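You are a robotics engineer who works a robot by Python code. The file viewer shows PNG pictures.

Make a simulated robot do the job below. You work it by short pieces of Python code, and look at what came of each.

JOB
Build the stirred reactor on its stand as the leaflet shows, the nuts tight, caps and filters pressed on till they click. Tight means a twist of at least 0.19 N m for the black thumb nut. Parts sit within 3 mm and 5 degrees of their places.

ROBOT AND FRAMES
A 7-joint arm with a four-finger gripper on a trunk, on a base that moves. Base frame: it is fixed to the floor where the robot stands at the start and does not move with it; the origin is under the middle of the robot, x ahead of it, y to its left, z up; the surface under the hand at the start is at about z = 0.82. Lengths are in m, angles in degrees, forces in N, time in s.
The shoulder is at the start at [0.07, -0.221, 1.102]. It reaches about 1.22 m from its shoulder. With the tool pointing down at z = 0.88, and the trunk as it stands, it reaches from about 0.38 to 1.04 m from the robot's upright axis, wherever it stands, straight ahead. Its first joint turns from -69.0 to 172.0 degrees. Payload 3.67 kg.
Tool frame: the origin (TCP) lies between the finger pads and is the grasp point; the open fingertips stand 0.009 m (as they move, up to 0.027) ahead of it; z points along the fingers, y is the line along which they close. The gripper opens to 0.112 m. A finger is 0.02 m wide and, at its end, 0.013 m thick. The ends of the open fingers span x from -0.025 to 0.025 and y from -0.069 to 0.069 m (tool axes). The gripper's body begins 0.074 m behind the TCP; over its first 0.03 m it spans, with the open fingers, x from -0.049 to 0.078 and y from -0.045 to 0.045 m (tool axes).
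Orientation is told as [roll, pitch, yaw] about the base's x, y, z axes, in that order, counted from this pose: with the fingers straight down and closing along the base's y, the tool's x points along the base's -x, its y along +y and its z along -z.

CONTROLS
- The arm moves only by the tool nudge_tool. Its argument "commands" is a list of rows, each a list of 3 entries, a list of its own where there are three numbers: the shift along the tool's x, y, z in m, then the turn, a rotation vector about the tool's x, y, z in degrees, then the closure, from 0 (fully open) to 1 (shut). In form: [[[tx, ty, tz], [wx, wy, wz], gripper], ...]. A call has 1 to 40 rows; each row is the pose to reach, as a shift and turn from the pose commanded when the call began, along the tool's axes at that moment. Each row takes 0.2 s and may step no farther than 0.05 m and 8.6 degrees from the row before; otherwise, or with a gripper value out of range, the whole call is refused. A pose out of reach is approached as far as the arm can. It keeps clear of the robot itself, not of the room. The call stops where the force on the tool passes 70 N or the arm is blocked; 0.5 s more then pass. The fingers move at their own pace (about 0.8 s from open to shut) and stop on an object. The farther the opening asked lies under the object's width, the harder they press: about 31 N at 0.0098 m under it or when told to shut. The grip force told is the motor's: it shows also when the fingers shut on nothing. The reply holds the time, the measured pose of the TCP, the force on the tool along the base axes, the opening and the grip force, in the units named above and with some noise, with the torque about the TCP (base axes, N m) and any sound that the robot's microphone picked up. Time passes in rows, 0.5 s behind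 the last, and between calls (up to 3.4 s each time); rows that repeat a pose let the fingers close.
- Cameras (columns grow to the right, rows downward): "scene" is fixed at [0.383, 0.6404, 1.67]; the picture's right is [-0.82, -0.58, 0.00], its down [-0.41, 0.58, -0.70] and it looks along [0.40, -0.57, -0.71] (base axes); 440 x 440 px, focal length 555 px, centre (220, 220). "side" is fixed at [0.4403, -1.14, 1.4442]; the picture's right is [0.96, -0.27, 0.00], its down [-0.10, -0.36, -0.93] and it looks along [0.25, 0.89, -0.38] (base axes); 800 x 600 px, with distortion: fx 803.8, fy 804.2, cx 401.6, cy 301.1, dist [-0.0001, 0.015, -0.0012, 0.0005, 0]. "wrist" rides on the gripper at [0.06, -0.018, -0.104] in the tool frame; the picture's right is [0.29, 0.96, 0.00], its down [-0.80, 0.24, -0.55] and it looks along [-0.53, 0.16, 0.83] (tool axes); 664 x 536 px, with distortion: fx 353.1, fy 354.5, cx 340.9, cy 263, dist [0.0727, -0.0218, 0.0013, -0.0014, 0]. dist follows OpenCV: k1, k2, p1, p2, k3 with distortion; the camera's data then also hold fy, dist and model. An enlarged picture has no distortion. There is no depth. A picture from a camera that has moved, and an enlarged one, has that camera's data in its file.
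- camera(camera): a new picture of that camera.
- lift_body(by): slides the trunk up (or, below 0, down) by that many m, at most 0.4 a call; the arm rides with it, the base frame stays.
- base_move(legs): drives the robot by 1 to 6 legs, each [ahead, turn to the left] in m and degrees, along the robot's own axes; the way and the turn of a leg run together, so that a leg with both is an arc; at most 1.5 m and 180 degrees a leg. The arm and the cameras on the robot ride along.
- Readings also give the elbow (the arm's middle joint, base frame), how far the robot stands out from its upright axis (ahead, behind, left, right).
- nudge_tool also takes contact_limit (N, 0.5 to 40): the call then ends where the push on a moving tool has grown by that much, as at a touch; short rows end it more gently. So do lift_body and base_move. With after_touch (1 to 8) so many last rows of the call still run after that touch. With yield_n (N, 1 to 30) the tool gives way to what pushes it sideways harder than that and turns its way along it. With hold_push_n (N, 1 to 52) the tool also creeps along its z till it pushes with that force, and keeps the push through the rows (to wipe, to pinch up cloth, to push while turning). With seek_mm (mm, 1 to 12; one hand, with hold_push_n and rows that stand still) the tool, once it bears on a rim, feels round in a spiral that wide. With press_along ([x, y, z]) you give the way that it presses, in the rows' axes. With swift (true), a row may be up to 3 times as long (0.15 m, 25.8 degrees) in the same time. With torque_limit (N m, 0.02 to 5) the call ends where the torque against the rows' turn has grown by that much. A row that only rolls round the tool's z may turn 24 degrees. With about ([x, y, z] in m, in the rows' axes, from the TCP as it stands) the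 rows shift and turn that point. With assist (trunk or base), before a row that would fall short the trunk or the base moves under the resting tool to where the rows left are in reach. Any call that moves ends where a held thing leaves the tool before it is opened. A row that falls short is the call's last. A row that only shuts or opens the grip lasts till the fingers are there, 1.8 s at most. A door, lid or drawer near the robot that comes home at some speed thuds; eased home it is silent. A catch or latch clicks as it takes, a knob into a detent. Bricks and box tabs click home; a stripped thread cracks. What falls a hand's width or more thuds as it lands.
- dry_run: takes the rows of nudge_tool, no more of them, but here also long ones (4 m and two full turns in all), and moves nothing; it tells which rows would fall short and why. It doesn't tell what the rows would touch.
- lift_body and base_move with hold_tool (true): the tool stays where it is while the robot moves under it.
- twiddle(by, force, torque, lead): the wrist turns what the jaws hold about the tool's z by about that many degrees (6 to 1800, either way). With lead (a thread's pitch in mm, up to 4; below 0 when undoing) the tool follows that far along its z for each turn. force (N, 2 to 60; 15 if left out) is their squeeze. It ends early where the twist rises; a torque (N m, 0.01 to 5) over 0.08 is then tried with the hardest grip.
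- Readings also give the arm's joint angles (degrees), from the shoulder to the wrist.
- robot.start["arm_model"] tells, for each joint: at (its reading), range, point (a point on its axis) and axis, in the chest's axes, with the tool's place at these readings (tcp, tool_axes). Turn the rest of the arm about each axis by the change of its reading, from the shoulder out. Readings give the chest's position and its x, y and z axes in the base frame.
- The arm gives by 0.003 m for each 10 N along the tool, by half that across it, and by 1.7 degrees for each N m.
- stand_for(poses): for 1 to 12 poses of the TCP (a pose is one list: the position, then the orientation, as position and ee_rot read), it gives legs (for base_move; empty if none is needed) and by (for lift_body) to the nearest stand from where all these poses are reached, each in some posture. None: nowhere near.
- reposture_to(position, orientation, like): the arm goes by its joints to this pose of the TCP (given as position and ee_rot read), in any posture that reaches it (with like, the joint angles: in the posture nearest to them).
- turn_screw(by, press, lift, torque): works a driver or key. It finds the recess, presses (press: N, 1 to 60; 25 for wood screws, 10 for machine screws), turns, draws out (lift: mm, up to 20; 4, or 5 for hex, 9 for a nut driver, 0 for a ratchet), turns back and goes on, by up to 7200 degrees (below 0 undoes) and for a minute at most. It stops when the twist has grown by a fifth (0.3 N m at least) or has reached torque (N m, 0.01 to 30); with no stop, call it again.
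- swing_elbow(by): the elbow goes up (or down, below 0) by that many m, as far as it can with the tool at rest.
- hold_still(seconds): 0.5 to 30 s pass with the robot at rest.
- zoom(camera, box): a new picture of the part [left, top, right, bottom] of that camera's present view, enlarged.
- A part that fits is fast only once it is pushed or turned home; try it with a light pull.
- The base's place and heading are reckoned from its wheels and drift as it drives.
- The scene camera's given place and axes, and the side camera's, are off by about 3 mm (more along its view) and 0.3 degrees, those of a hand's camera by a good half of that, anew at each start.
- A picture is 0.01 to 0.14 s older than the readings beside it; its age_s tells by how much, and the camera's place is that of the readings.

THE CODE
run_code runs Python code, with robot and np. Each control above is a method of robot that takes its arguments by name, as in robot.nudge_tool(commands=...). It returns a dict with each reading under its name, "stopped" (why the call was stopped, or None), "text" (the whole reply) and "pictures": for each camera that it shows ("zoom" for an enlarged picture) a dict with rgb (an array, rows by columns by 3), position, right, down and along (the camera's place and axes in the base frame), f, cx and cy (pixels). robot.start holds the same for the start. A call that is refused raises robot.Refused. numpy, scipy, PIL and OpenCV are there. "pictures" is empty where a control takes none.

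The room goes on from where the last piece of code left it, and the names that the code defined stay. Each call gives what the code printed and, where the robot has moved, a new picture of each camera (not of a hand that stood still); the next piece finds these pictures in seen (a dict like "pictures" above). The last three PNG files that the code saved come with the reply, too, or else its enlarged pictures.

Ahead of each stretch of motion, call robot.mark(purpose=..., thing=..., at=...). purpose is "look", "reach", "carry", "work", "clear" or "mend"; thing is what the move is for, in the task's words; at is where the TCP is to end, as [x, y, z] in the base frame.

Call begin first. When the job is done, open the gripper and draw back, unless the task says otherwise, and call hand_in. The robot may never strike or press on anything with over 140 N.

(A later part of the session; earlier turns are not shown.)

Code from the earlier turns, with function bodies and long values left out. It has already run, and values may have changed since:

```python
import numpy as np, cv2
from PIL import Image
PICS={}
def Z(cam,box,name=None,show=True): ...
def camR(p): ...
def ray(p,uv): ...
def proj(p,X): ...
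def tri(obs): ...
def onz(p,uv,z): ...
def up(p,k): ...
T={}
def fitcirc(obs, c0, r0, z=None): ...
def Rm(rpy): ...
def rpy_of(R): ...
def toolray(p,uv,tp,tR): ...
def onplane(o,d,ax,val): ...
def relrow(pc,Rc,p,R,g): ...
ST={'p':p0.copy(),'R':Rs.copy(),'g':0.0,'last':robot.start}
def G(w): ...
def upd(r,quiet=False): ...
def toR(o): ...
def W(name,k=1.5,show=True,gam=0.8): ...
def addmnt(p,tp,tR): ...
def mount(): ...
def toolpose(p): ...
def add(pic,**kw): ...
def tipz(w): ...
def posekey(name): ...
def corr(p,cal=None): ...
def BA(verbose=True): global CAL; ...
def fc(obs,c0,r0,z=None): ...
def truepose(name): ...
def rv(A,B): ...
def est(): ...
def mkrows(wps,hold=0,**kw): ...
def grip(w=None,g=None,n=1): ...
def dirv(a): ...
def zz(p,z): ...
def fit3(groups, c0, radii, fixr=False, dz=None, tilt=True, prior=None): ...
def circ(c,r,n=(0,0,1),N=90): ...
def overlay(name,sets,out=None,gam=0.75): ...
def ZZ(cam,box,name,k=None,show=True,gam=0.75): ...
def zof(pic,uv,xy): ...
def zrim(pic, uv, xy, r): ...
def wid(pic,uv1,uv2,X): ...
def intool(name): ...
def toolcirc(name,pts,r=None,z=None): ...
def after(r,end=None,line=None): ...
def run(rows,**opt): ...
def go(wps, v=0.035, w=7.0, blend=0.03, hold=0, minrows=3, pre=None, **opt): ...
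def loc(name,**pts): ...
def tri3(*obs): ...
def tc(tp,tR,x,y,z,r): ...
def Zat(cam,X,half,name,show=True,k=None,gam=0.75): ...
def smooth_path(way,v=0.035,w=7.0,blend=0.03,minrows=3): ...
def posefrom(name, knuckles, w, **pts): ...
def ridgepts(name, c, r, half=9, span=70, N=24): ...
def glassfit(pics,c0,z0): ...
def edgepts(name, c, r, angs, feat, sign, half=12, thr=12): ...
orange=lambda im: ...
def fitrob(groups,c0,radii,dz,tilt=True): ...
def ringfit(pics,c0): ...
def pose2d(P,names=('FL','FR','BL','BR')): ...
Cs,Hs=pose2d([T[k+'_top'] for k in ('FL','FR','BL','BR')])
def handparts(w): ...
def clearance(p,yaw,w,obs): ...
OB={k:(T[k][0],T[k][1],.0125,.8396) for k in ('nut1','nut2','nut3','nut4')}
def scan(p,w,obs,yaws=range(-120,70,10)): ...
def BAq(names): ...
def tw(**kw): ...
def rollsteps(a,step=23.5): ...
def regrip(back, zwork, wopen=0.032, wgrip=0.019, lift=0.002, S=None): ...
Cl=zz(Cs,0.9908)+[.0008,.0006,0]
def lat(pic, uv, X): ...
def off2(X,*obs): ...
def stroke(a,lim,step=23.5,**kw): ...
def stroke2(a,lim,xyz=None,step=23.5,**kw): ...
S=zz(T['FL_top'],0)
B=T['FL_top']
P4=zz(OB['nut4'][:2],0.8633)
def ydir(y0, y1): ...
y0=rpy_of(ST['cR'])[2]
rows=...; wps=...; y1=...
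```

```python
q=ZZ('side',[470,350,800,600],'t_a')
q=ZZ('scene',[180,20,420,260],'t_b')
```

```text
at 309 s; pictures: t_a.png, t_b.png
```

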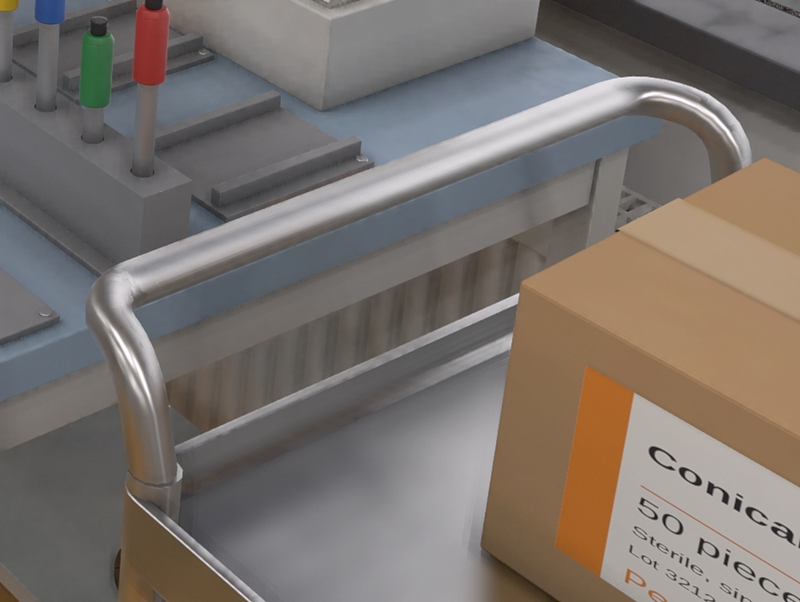

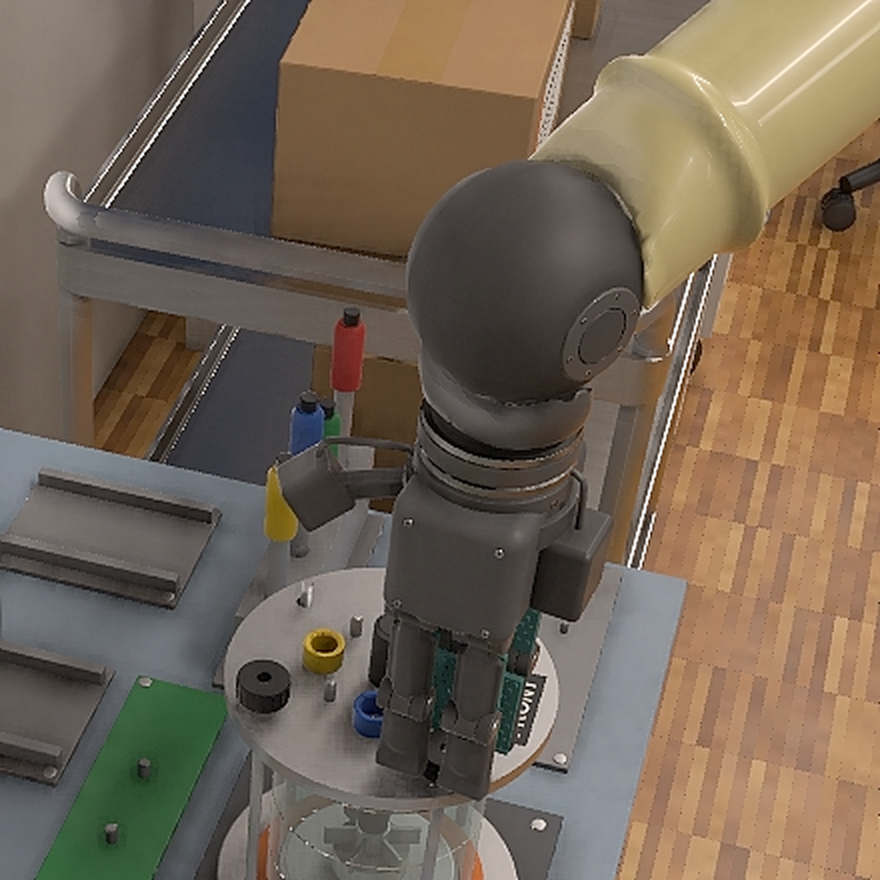

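```python
a=tri3(('t_a',(630,95)),('t_b',(68,212)))
b=tri3(('t_a',(155,478)),('t_b',(648,345)))
print(onz(corr('t_a'),(120,285),a[2]))
print(tri3(('t_a',(521,287)),('t_b',(537,98))))
```

```text
tri [ 1.1317 -0.3338  0.9271] [1.2, 1.2]
tri [ 0.7692 -0.5013  0.8725] [0.29, 0.29]
[ 0.7792 -0.4312  0.9271]
tri [ 0.9013 -0.5587  0.9866] [0.77, 0.77]
[ 0.9013 -0.5587  0.9866]
at 309 s; pictures: none, as the robot has not moved
```

```python
y1=ydir(y0,-42)
robot.mark(purpose='reach',thing='black thumb nut',at=[float(x) for x in P4])
wps=[(zz(S,1.05),y0,G(.032)),([0.645,-0.005,1.072],y0+.15*(y1-y0),None),([0.705,-0.27,1.06],y0+.72*(y1-y0),None),(zz(P4,0.90),y1,None),(P4+[0,0,.014],y1,None),(P4+[0,0,.005],y1,None),(P4+[0,0,.0005],y1,None)]
r=go(wps,v=0.033,w=8.2,blend=0.025,pre=0.032)
W('w34')
```

```text
rows 24 t 314.3 pos [0.7186, -0.3079, 0.8646] rot [-0.3, -0.1, -41.7] F [0.1, -0.2, -0.4] T [0.03, 0.0, 0.0] w 0.0315 gf 0.0 | stop: None
    joints allow a turn about the tool's z of: [260.0, -80.0]
    j [111.4, 54.7, 60.2, 106.9, 98.4, 75.5, -90.4] chest z 1.1024
    est [ 0.7183 -0.3076  0.8646] [ -0.3    0.04 -41.72] est-cmd mm [ 3.19 -0.62  0.81] read-cam [ 0.52 -0.63 -0.02]
at 314 s; pictures: scene, wrist, side, w34.png
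```

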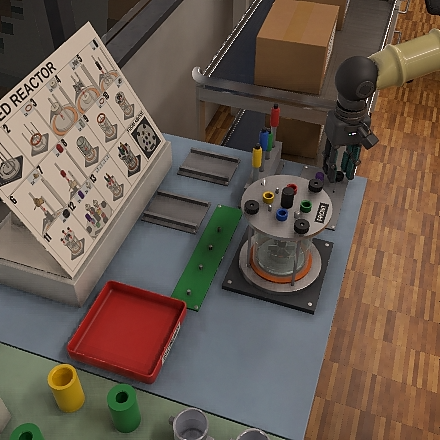

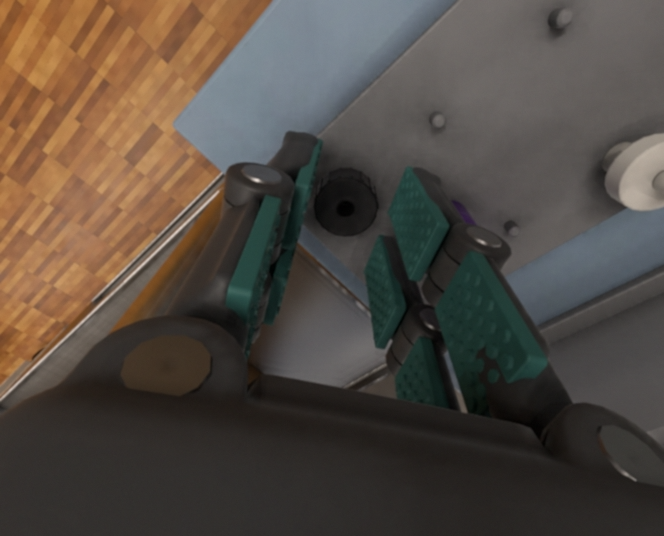

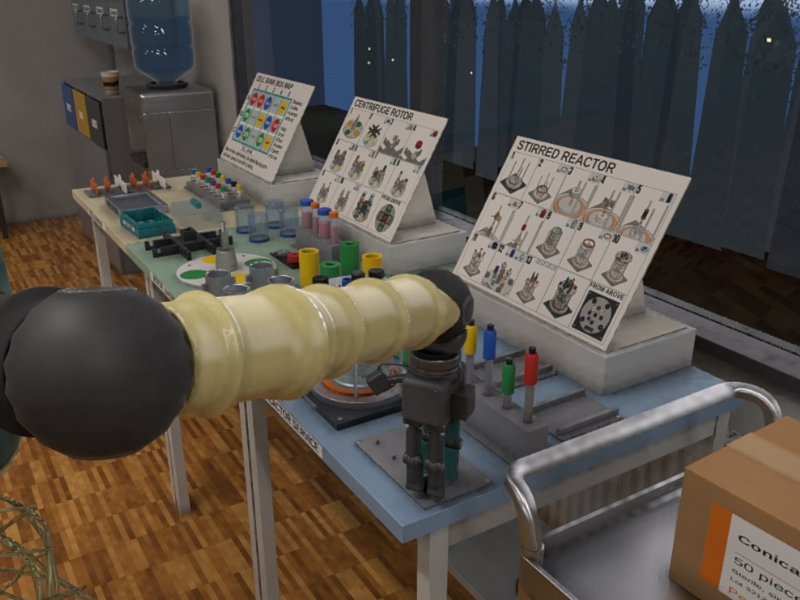

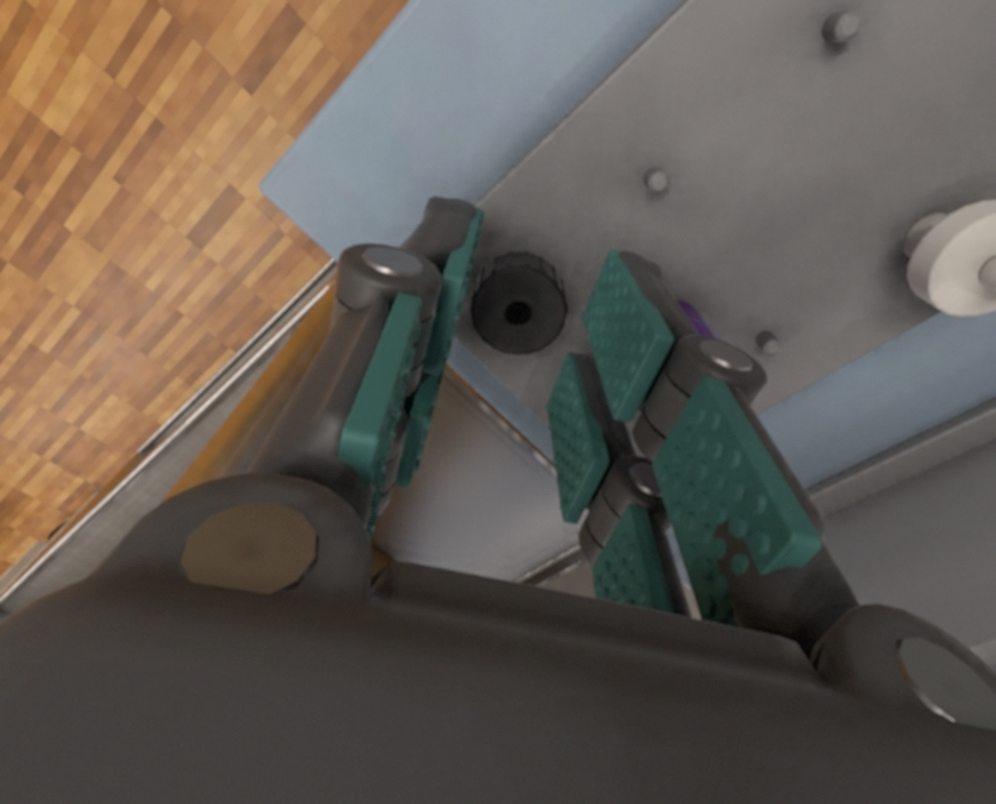

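```python
nt=onz(intool('w34'),(518,313),ST['ep'][2]-0.8396); print('nut in tool',nt,'-> base',ST['ep']+ST['eR']@nt,P4)
ST['cp']=ST['cp']+np.array([.0022,-.0004,.0005]); ST['cR']=Rm([-0.2,0.0,-41.8])
Rg=Rm([0,0,-42]); Pg=P4+[-.0003,0,0]
r=run([relrow(ST['cp'],ST['cR'],Pg,Rg,ST['g']),relrow(ST['cp'],ST['cR'],Pg,Rg,G(.017))])
q=ZZ('wrist',[280,150,420,280],'n38')
```

```text
nut in tool [ 0.0028 -0.0008  0.025 ] -> base [ 0.7156 -0.3064  0.8396] [ 0.7151 -0.307   0.8633]
rows 2 t 315.0 pos [0.7161, -0.3085, 0.8638] rot [0.3, -0.1, -41.7] F [-0.6, 2.0, -0.5] T [0.08, -0.03, -0.01] w 0.0224 gf 15.9 | stop: None
    joints allow a turn about the tool's z of: [260.0, -80.0]
    j [111.5, 55.2, 60.2, 107.7, 98.0, 75.0, -90.0] chest z 1.1025
    est [ 0.716  -0.3081  0.8635] [  0.24  -0.06 -41.72] est-cmd mm [ 1.18 -1.17  0.24] read-cam [ 0.15 -0.74  0.52]
at 315 s; pictures: scene, wrist, side, n38.png
```

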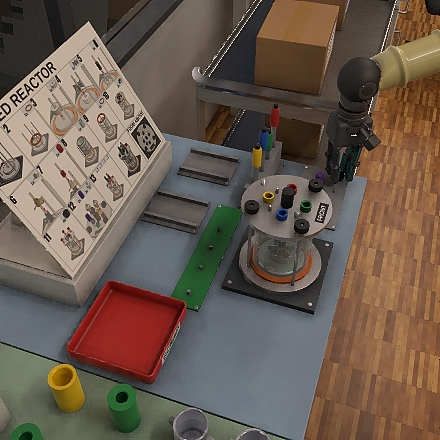

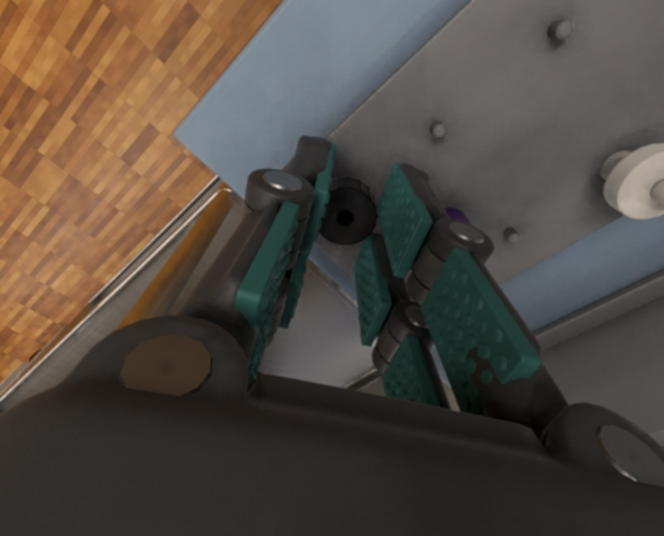

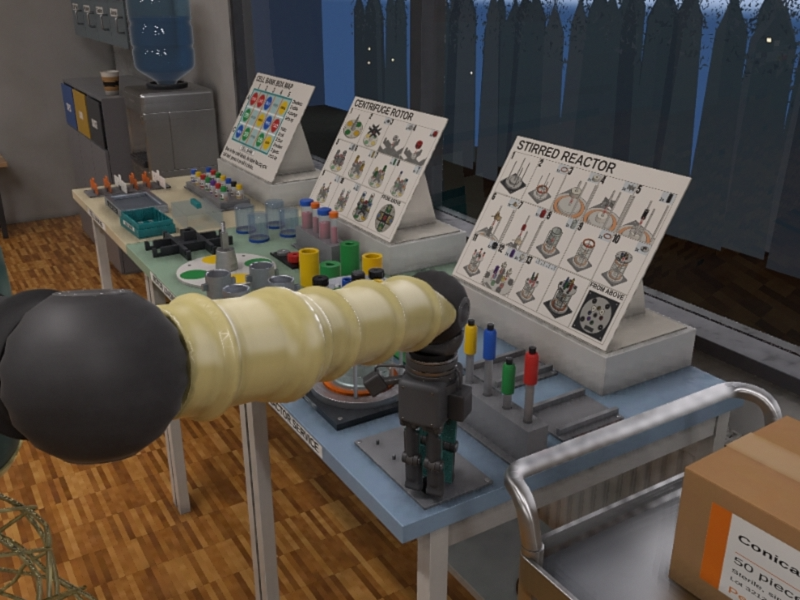

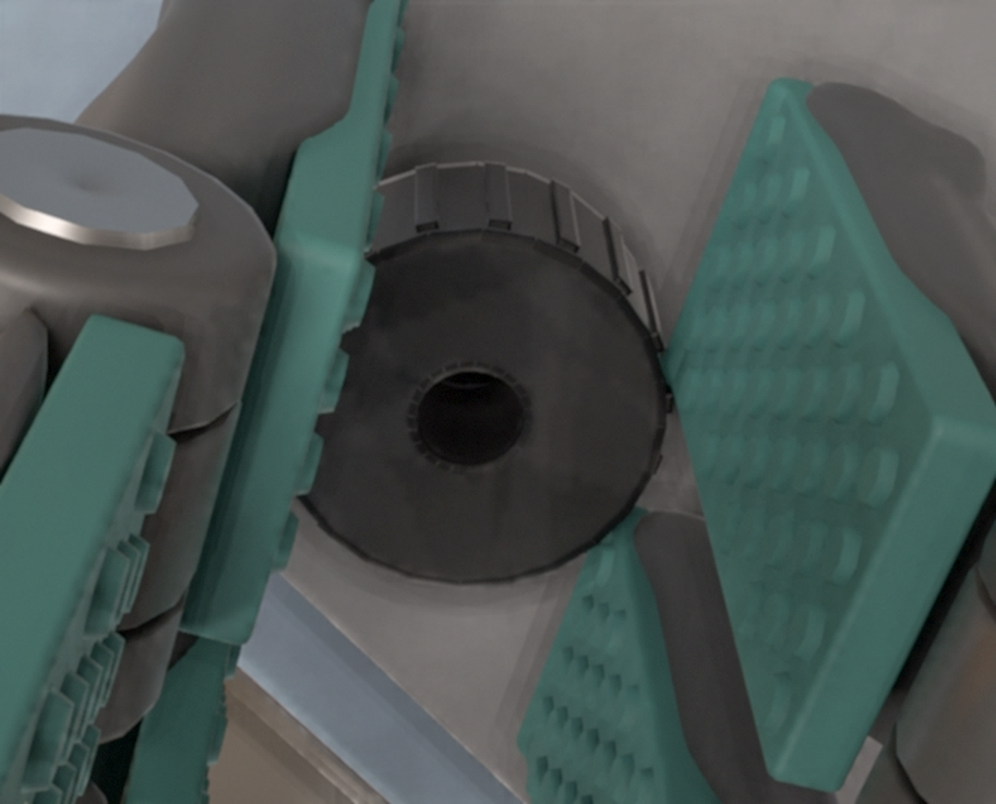

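```python
print('nut in tool',onz(intool('n38'),(469,416),0.024))
OB.pop('nut4',None)
ST['cR']=Rm([0.1,0,-41.8])
S=zz(T['BR_top'],0); B=T['BR_top']
H=zz(S,1.047)
robot.mark(purpose='carry',thing='black thumb nut',at=[float(S[0]),float(S[1]),1.0333])
r=go([(zz(Pg,0.90),-42,None),([0.73,-0.20,1.068],-5,None),(zz(S,1.070),24,None),(H+[0,0,.008],24,None),(H,24,None)],v=0.033,blend=0.03)
q=Zat('side',zz(S,1.01),0.035,'n39')
q=Zat('scene',zz(S,1.01),0.04,'n40')
```

```text
nut in tool [-0.0003  0.0002  0.024 ]
rows 18 t 319.0 pos [0.7549, -0.0291, 1.0468] rot [-0.3, 0.0, 23.8] F [0.5, 0.0, -0.2] T [-0.02, 0.01, 0.03] w 0.0224 gf 16.3 | stop: None
    joints allow a turn about the tool's z of: [340.0, -30.0]
    j [113.8, 28.7, 75.8, 95.1, 110.3, 86.3, -140.7] chest z 1.1069
    est [ 0.7548 -0.0287  1.0466] [-0.26  0.06 23.77] est-cmd mm [ 0.34  0.93 -0.44] read-cam [ 0.25 -0.81  0.49]
at 319 s; pictures: scene, wrist, side, n39.png, n40.png
```

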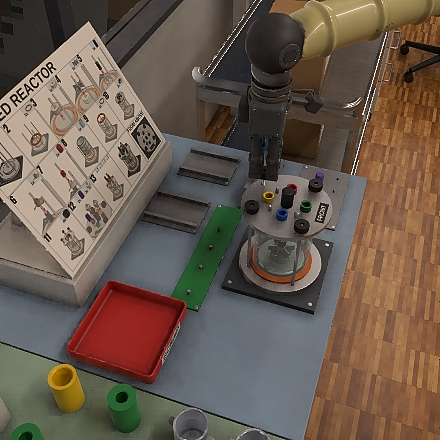

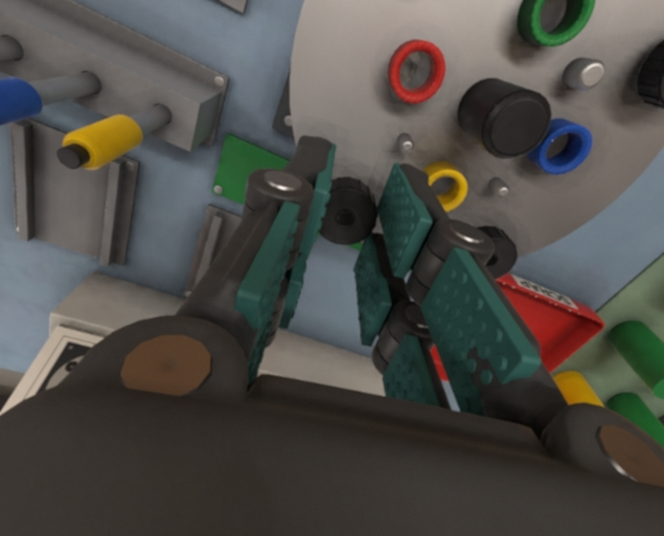

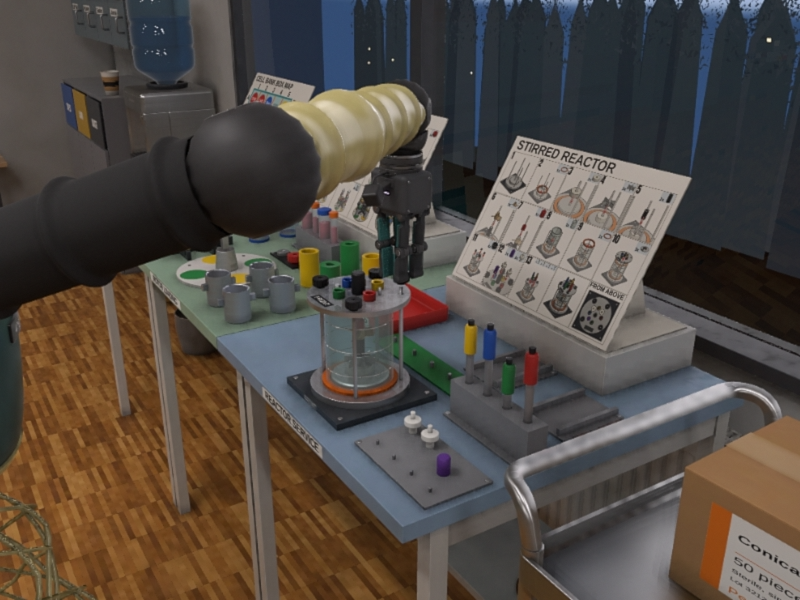

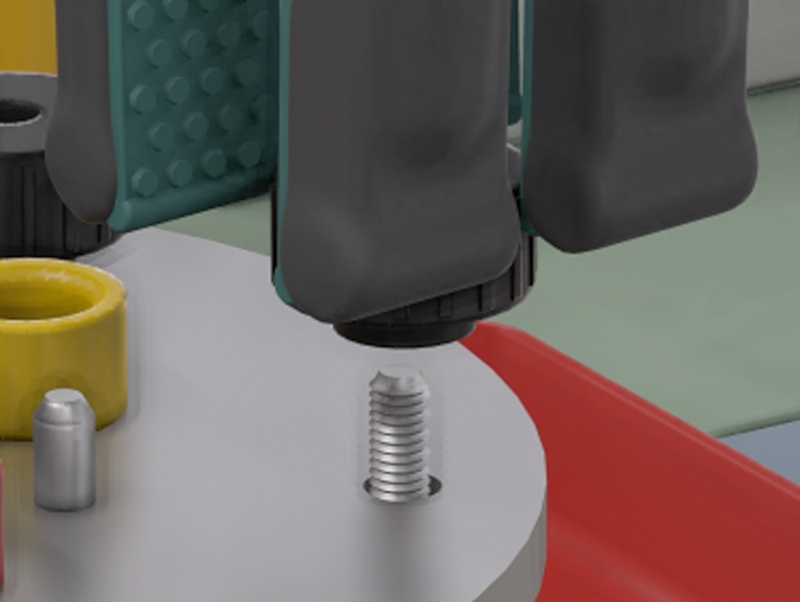

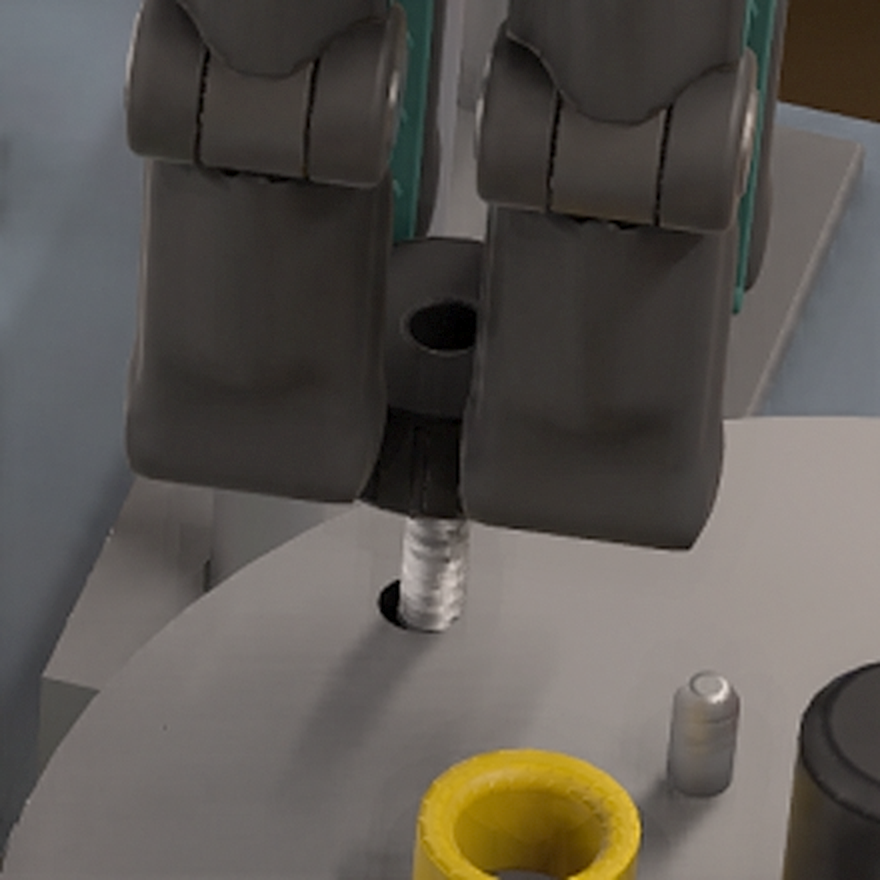

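```python
off2(B,('n39',(399,372)),('n40',(434,570)))
e=off2(B,('n39',(405,322)),('n40',(447,326)))
zf=zrim('n39',(405,348),B,0.007); print('foot z',zf)
print((onz(corr('n40'),(447,326),zf+.016)-B)*1000)
print('pred',(ST['ep']+ST['eR']@np.array([-.0003,.0002,.024])-B)*1000)
```

```text
lateral mm [-0.09  0.39] xy mm [-0.21 -0.42]
lateral mm [ 0.49 -0.24] xy mm [ 0.43 -0.28]
foot z 1.007410683001757
[ 0.1421  0.2382 20.9831]
pred [ 0.5604  1.1268 20.1271]
at 319 s; pictures: none, as the robot has not moved
```

```python
Sc=S+[-.0004,-.0003,0]
robot.mark(purpose='carry',thing='black thumb nut',at=[float(Sc[0]),float(Sc[1]),1.033])
rows=[relrow(ST['cp'],ST['cR'],zz(Sc,z),ST['cR'],ST['g']) for z in (1.0455,1.042,1.039,1.036,1.034,1.033,1.0323)]
r=run(rows,contact_limit=4)
q=Zat('scene',zz(S,1.01),0.04,'n41')
print(ST['cp'])
```

```text
rows 7 t 320.4 pos [0.7544, -0.0294, 1.0418] rot [-0.4, -0.1, 23.8] F [0.3, 0.0, -0.2] T [0.02, 0.01, -0.02] w 0.0224 gf 16.4 | stop: stopped in row 4: the force on the tool changed by as much as was asked; the commanded pose now lies on the row's line, as far along as the tool got
    joints allow a turn about the tool's z of: [340.0, -30.0] / stopped in row 4: the force on the tool changed by as much as was asked; the commanded pose now lies on the row's line, as far along as the tool got
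    j [113.6, 28.8, 75.6, 95.4, 110.1, 85.9, -140.5] chest z 1.1069
    est [ 0.7533 -0.0291  1.0415] [-0.24  0.09 23.75] est-cmd mm [-0.69  0.82  0.  ] read-cam [ 2.12 -0.59  0.52]
[ 0.754  -0.0299  1.0415]
at 320 s; pictures: scene, wrist, side, n41.png
```

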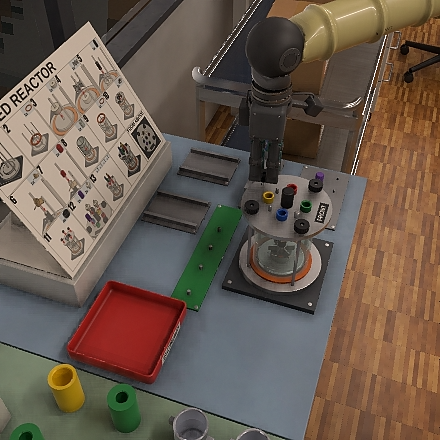

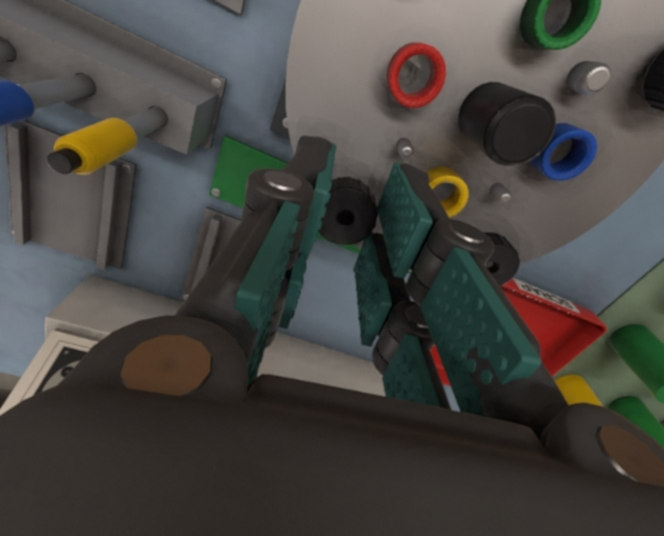

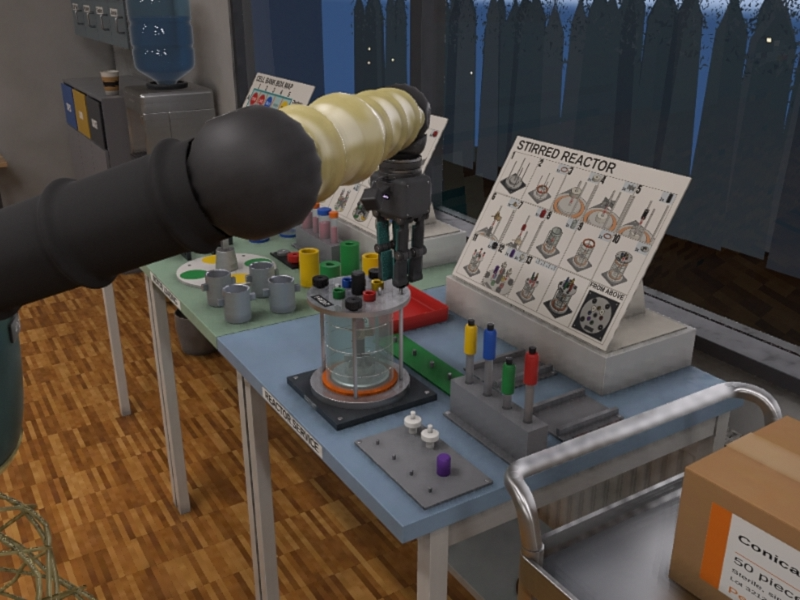

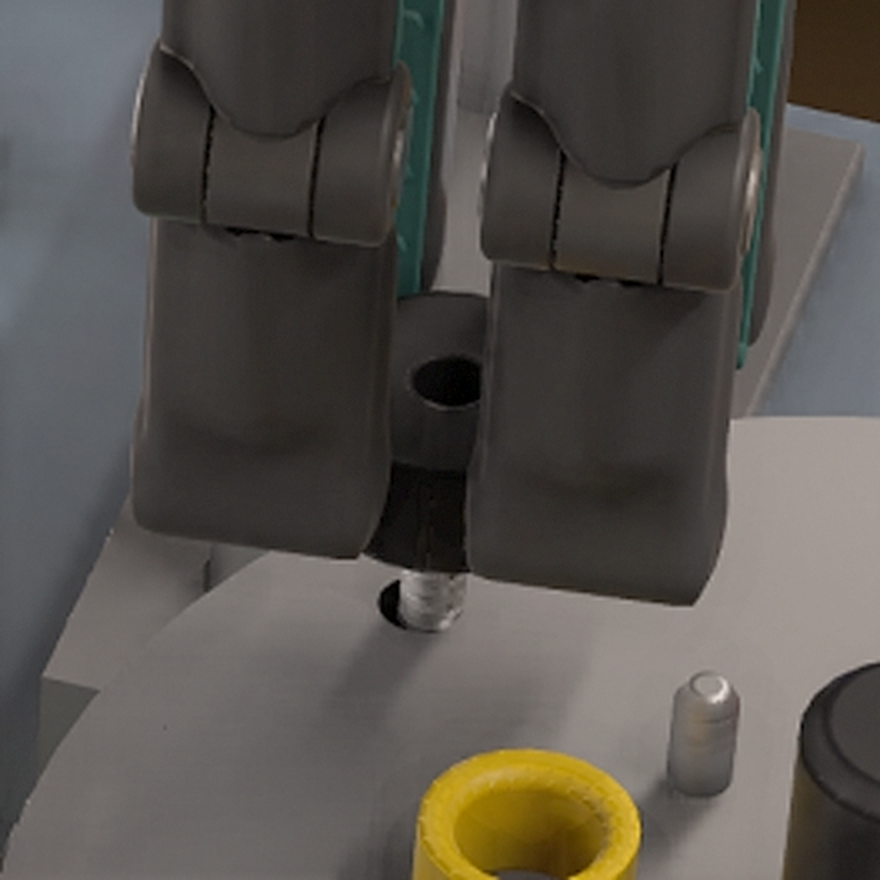

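```python
q=Zat('side',zz(S,1.005),0.025,'n42')
q=ZZ('wrist',[280,150,420,280],'n43')
print(lat('n41',(452,381),B))
```

```text
(array([-0.8743, -0.4853]), 0.0006069567839718303)
at 320 s; pictures: n42.png, n43.png
```

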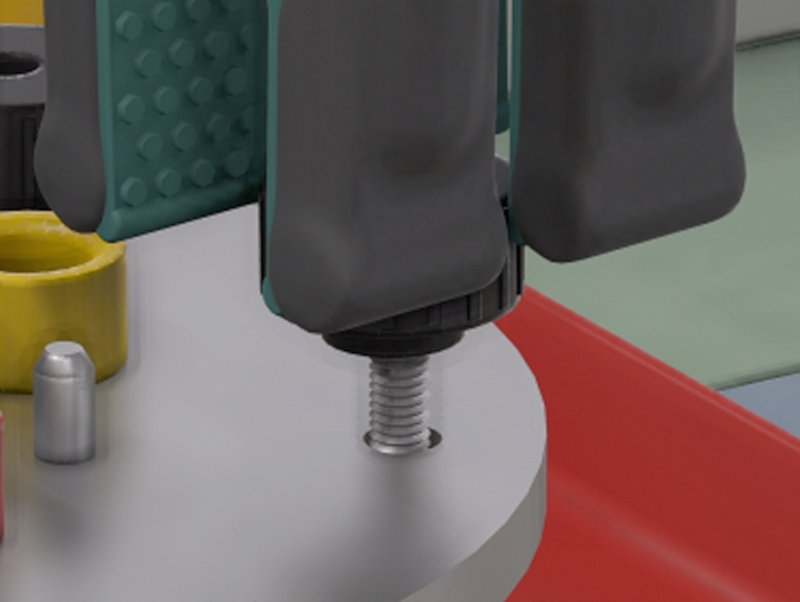

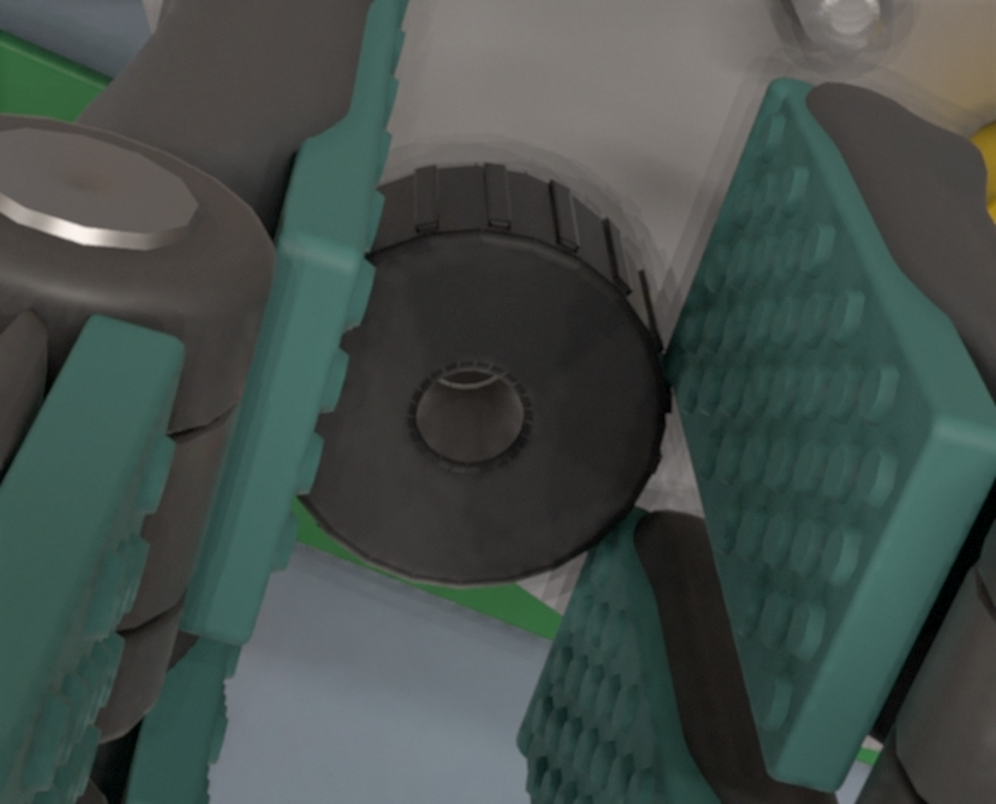

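```python
e=off2(B,('n42',(393,330)),('n41',(452,381)))-off2(B,('n42',(399.5,380)),('n41',(432,590))); print(e*1000)
Sc=Sc+[.0007,-.0002,0]
rows=[relrow(ST['cp'],ST['cR'],zz(Sc,z),ST['cR'],ST['g']) for z in (1.0418,1.0405,1.0385,1.036,1.034,1.033,1.0323)]
r=run(rows,contact_limit=5)
q=Zat('scene',zz(S,1.01),0.04,'n44')
print(ST['cp'])
```

```text
lateral mm [-0.67  0.61] xy mm [-0.7   0.01]
lateral mm [-0.04  0.36] xy mm [-0.17 -0.43]
[-0.531   0.4382]
rows 7 t 322.1 pos [0.7549, -0.0303, 1.0329] rot [-0.1, 0.4, 23.9] F [-3.2, -0.8, 1.1] T [-0.01, 0.06, -0.01] w 0.0224 gf 16.0 | stop: stopped in row 6: the force on the tool changed by as much as was asked; the commanded pose now lies on the row's line, as far along as the tool got
    joints allow a turn about the tool's z of: [340.0, -30.0] / stopped in row 6: the force on the tool changed by as much as was asked; the commanded pose now lies on the row's line, as far along as the tool got
    j [113.1, 28.8, 75.3, 95.4, 109.9, 85.6, -140.7] chest z 1.1069
    est [ 0.7542 -0.0299  1.0329] [-0.13  0.38 23.86] est-cmd mm [-0.5   0.25  0.  ] read-cam [ 1.34 -0.85  0.08]
[ 0.7547 -0.0301  1.0329]
at 322 s; pictures: scene, wrist, side, n44.png
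```

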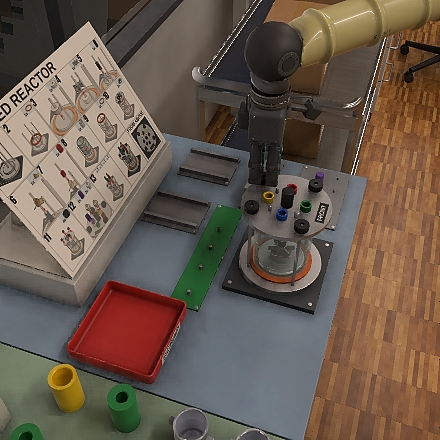

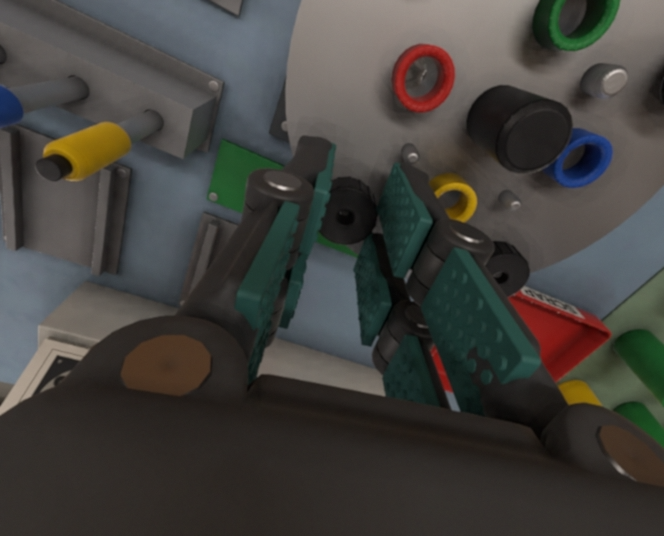

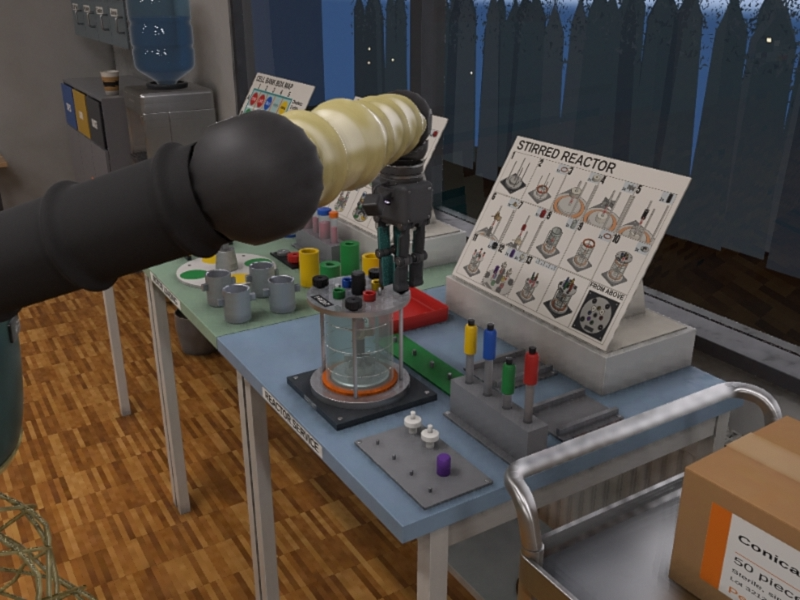

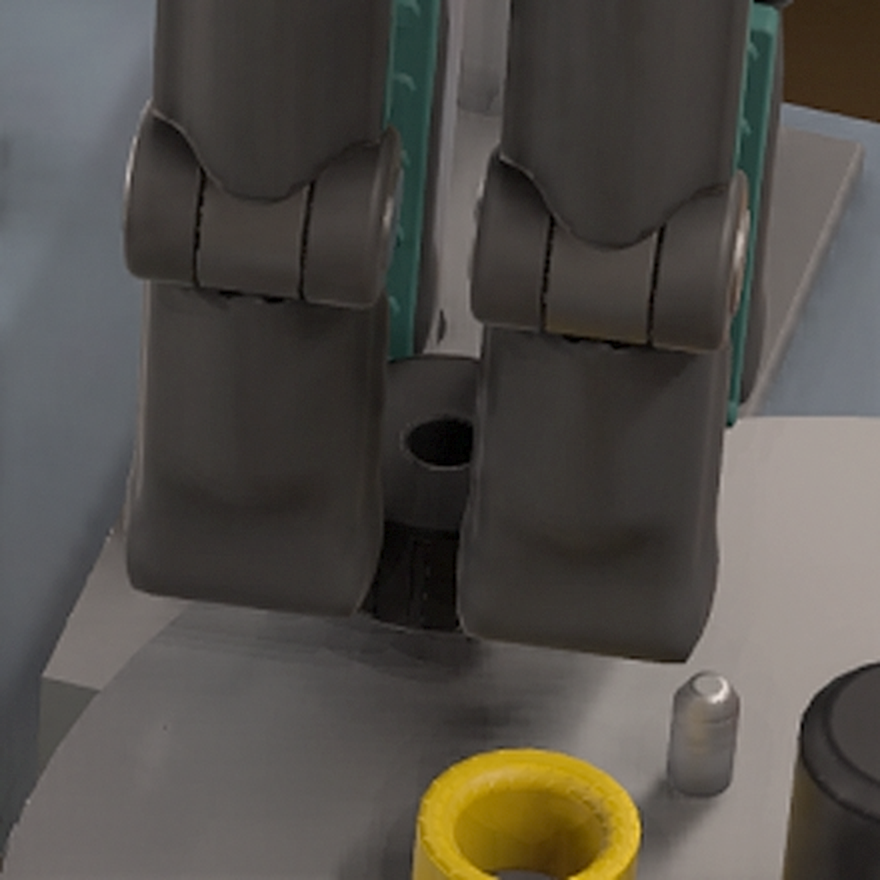

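```python
print('top z',zof('n44',(445,441),B))
robot.mark(purpose='work',thing='black thumb nut',at=[float(S[0]),float(S[1]),1.0325])
r=stroke2(305,0.15,zz(S+[-.0002,-.0002,0],1.0326))
q=Zat('side',zz(S,1.01),0.035,'n45')
```

```text
top z 1.0097961834179365
rows 15 t 325.5 pos [0.7544, -0.031, 1.0309] rot [0.1, 0.1, 78.8] F [-0.4, -1.7, -2.4] T [-0.04, 0.05, -0.01] w 0.0224 gf 15.5 | stop: None
    joints allow a turn about the tool's z of: [40.0, -340.0]
    j [141.1, 8.9, 32.1, 95.6, 148.6, 57.3, 141.1] chest z 1.1055
    est [ 0.7547 -0.0306  1.0315] [-0.04  0.08 78.82] est-cmd mm [ 0.5  -0.81 -1.07] read-cam [-0.66 -0.73 -1.26]
    joint 7 moved 281.8
at 325 s; pictures: scene, wrist, side, n45.png
```

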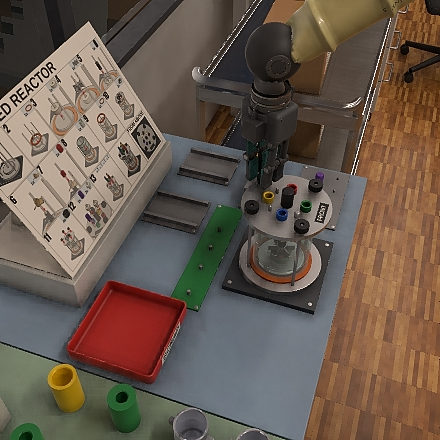

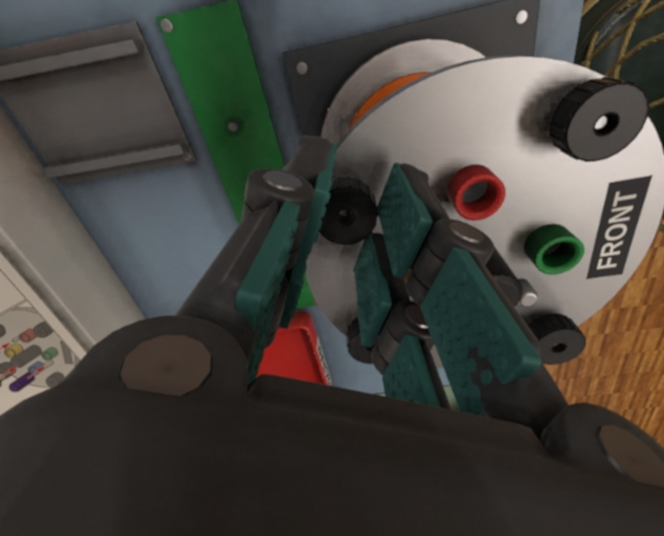

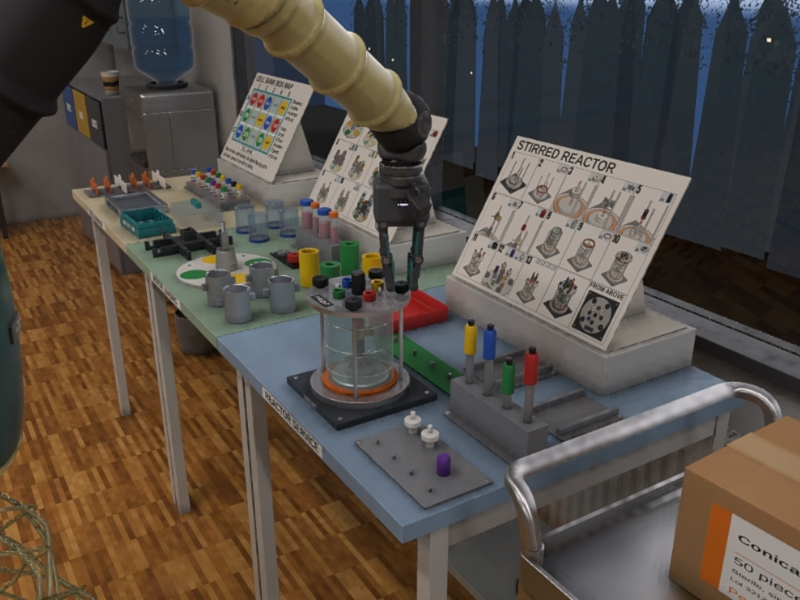

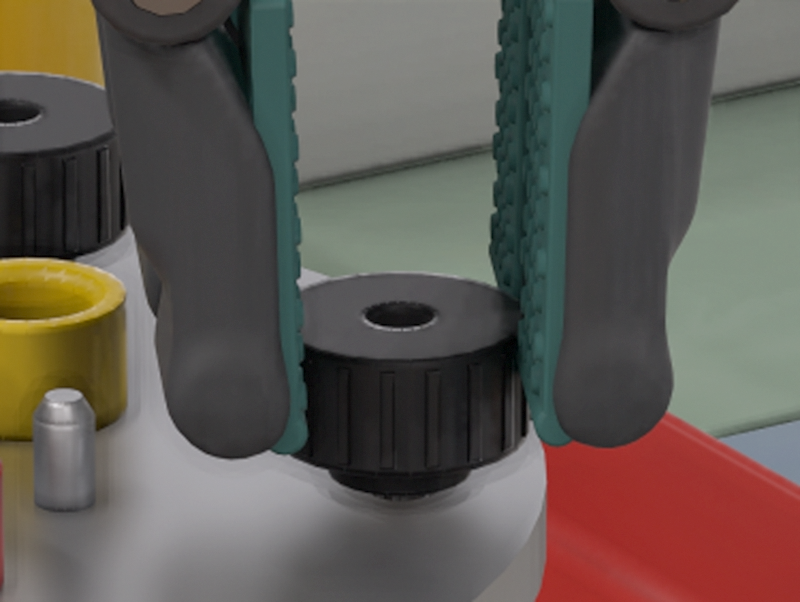

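```python
zt=zof('n45',(400,315),B); print('top z',zt)
if zt<1.0089:
    robot.mark(purpose='work',thing='black thumb nut',at=[float(S[0]),float(S[1]),1.0322])
    r=regrip(305,1.0330,wgrip=.018)
    r=stroke(302,0.15)
    if not r['stopped']:
        r=regrip(302,1.0327,wgrip=.018)
        r=stroke(302,0.15)
    q=Zat('side',zz(S,1.01),0.035,'n46')
```

```text
top z 1.008171641030746
rows 18 t 329.9 pos [0.7552, -0.0305, 1.0331] rot [-0.1, -0.2, 24.2] F [-2.0, 0.4, 0.7] T [0.02, 0.02, 0.01] w 0.0228 gf 14.0 | stop: None
    joints allow a turn about the tool's z of: [340.0, -30.0]
    j [111.4, 29.3, 77.7, 95.7, 108.1, 86.8, -140.3] chest z 1.1056
    est [ 0.7552 -0.0304  1.0334] [-0.11 -0.1  24.13] est-cmd mm [ 0.94 -0.59  0.41] read-cam [ 0.05 -0.16 -0.62]
rows 14 t 333.3 pos [0.7532, -0.03, 1.0324] rot [-0.1, -0.2, 81.8] F [0.9, -2.3, 1.1] T [-0.03, 0.03, 0.01] w 0.0228 gf 12.5 | stop: None
    joints allow a turn about the tool's z of: [40.0, -330.0]
    j [140.0, 10.8, 34.3, 95.8, 145.6, 58.2, 140.2] chest z 1.1056
    est [ 0.7533 -0.0293  1.0319] [-0.15 -0.18 81.75] est-cmd mm [-0.97  0.52 -1.06] read-cam [-0.13 -1.38  0.91]
    joint 7 moved 280.5
rows 18 t 337.7 pos [0.7553, -0.03, 1.0339] rot [-0.2, -0.2, 24.0] F [1.7, -1.3, -0.1] T [-0.01, -0.05, 0.03] w 0.0233 gf 13.8 | stop: None
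    joints allow a turn about the tool's z of: [340.0, -30.0]
    j [111.2, 29.2, 77.9, 95.5, 108.0, 87.0, -140.1] chest z 1.1067
    est [ 0.7551 -0.0294  1.0344] [-0.15 -0.21 23.91] est-cmd mm [0.83 0.41 1.66] read-cam [ 0.48 -1.17 -0.92]
rows 14 t 341.0 pos [0.7545, -0.0298, 1.0333] rot [0.0, 0.0, 81.8] F [-0.7, 5.0, -0.5] T [0.07, -0.02, 0.01] w 0.0225 gf 11.7 | stop: None
    joints allow a turn about the tool's z of: [40.0, -330.0]
    j [139.5, 11.4, 35.2, 95.7, 144.5, 59.0, 140.9] chest z 1.1053
    est [ 0.754  -0.0296  1.0329] [ 0.03 -0.04 81.83] est-cmd mm [-0.19  0.25  0.2 ] read-cam [ 0.91 -0.44  0.81]
    joint 7 moved 281.0
at 341 s; pictures: scene, wrist, side, n46.png
```

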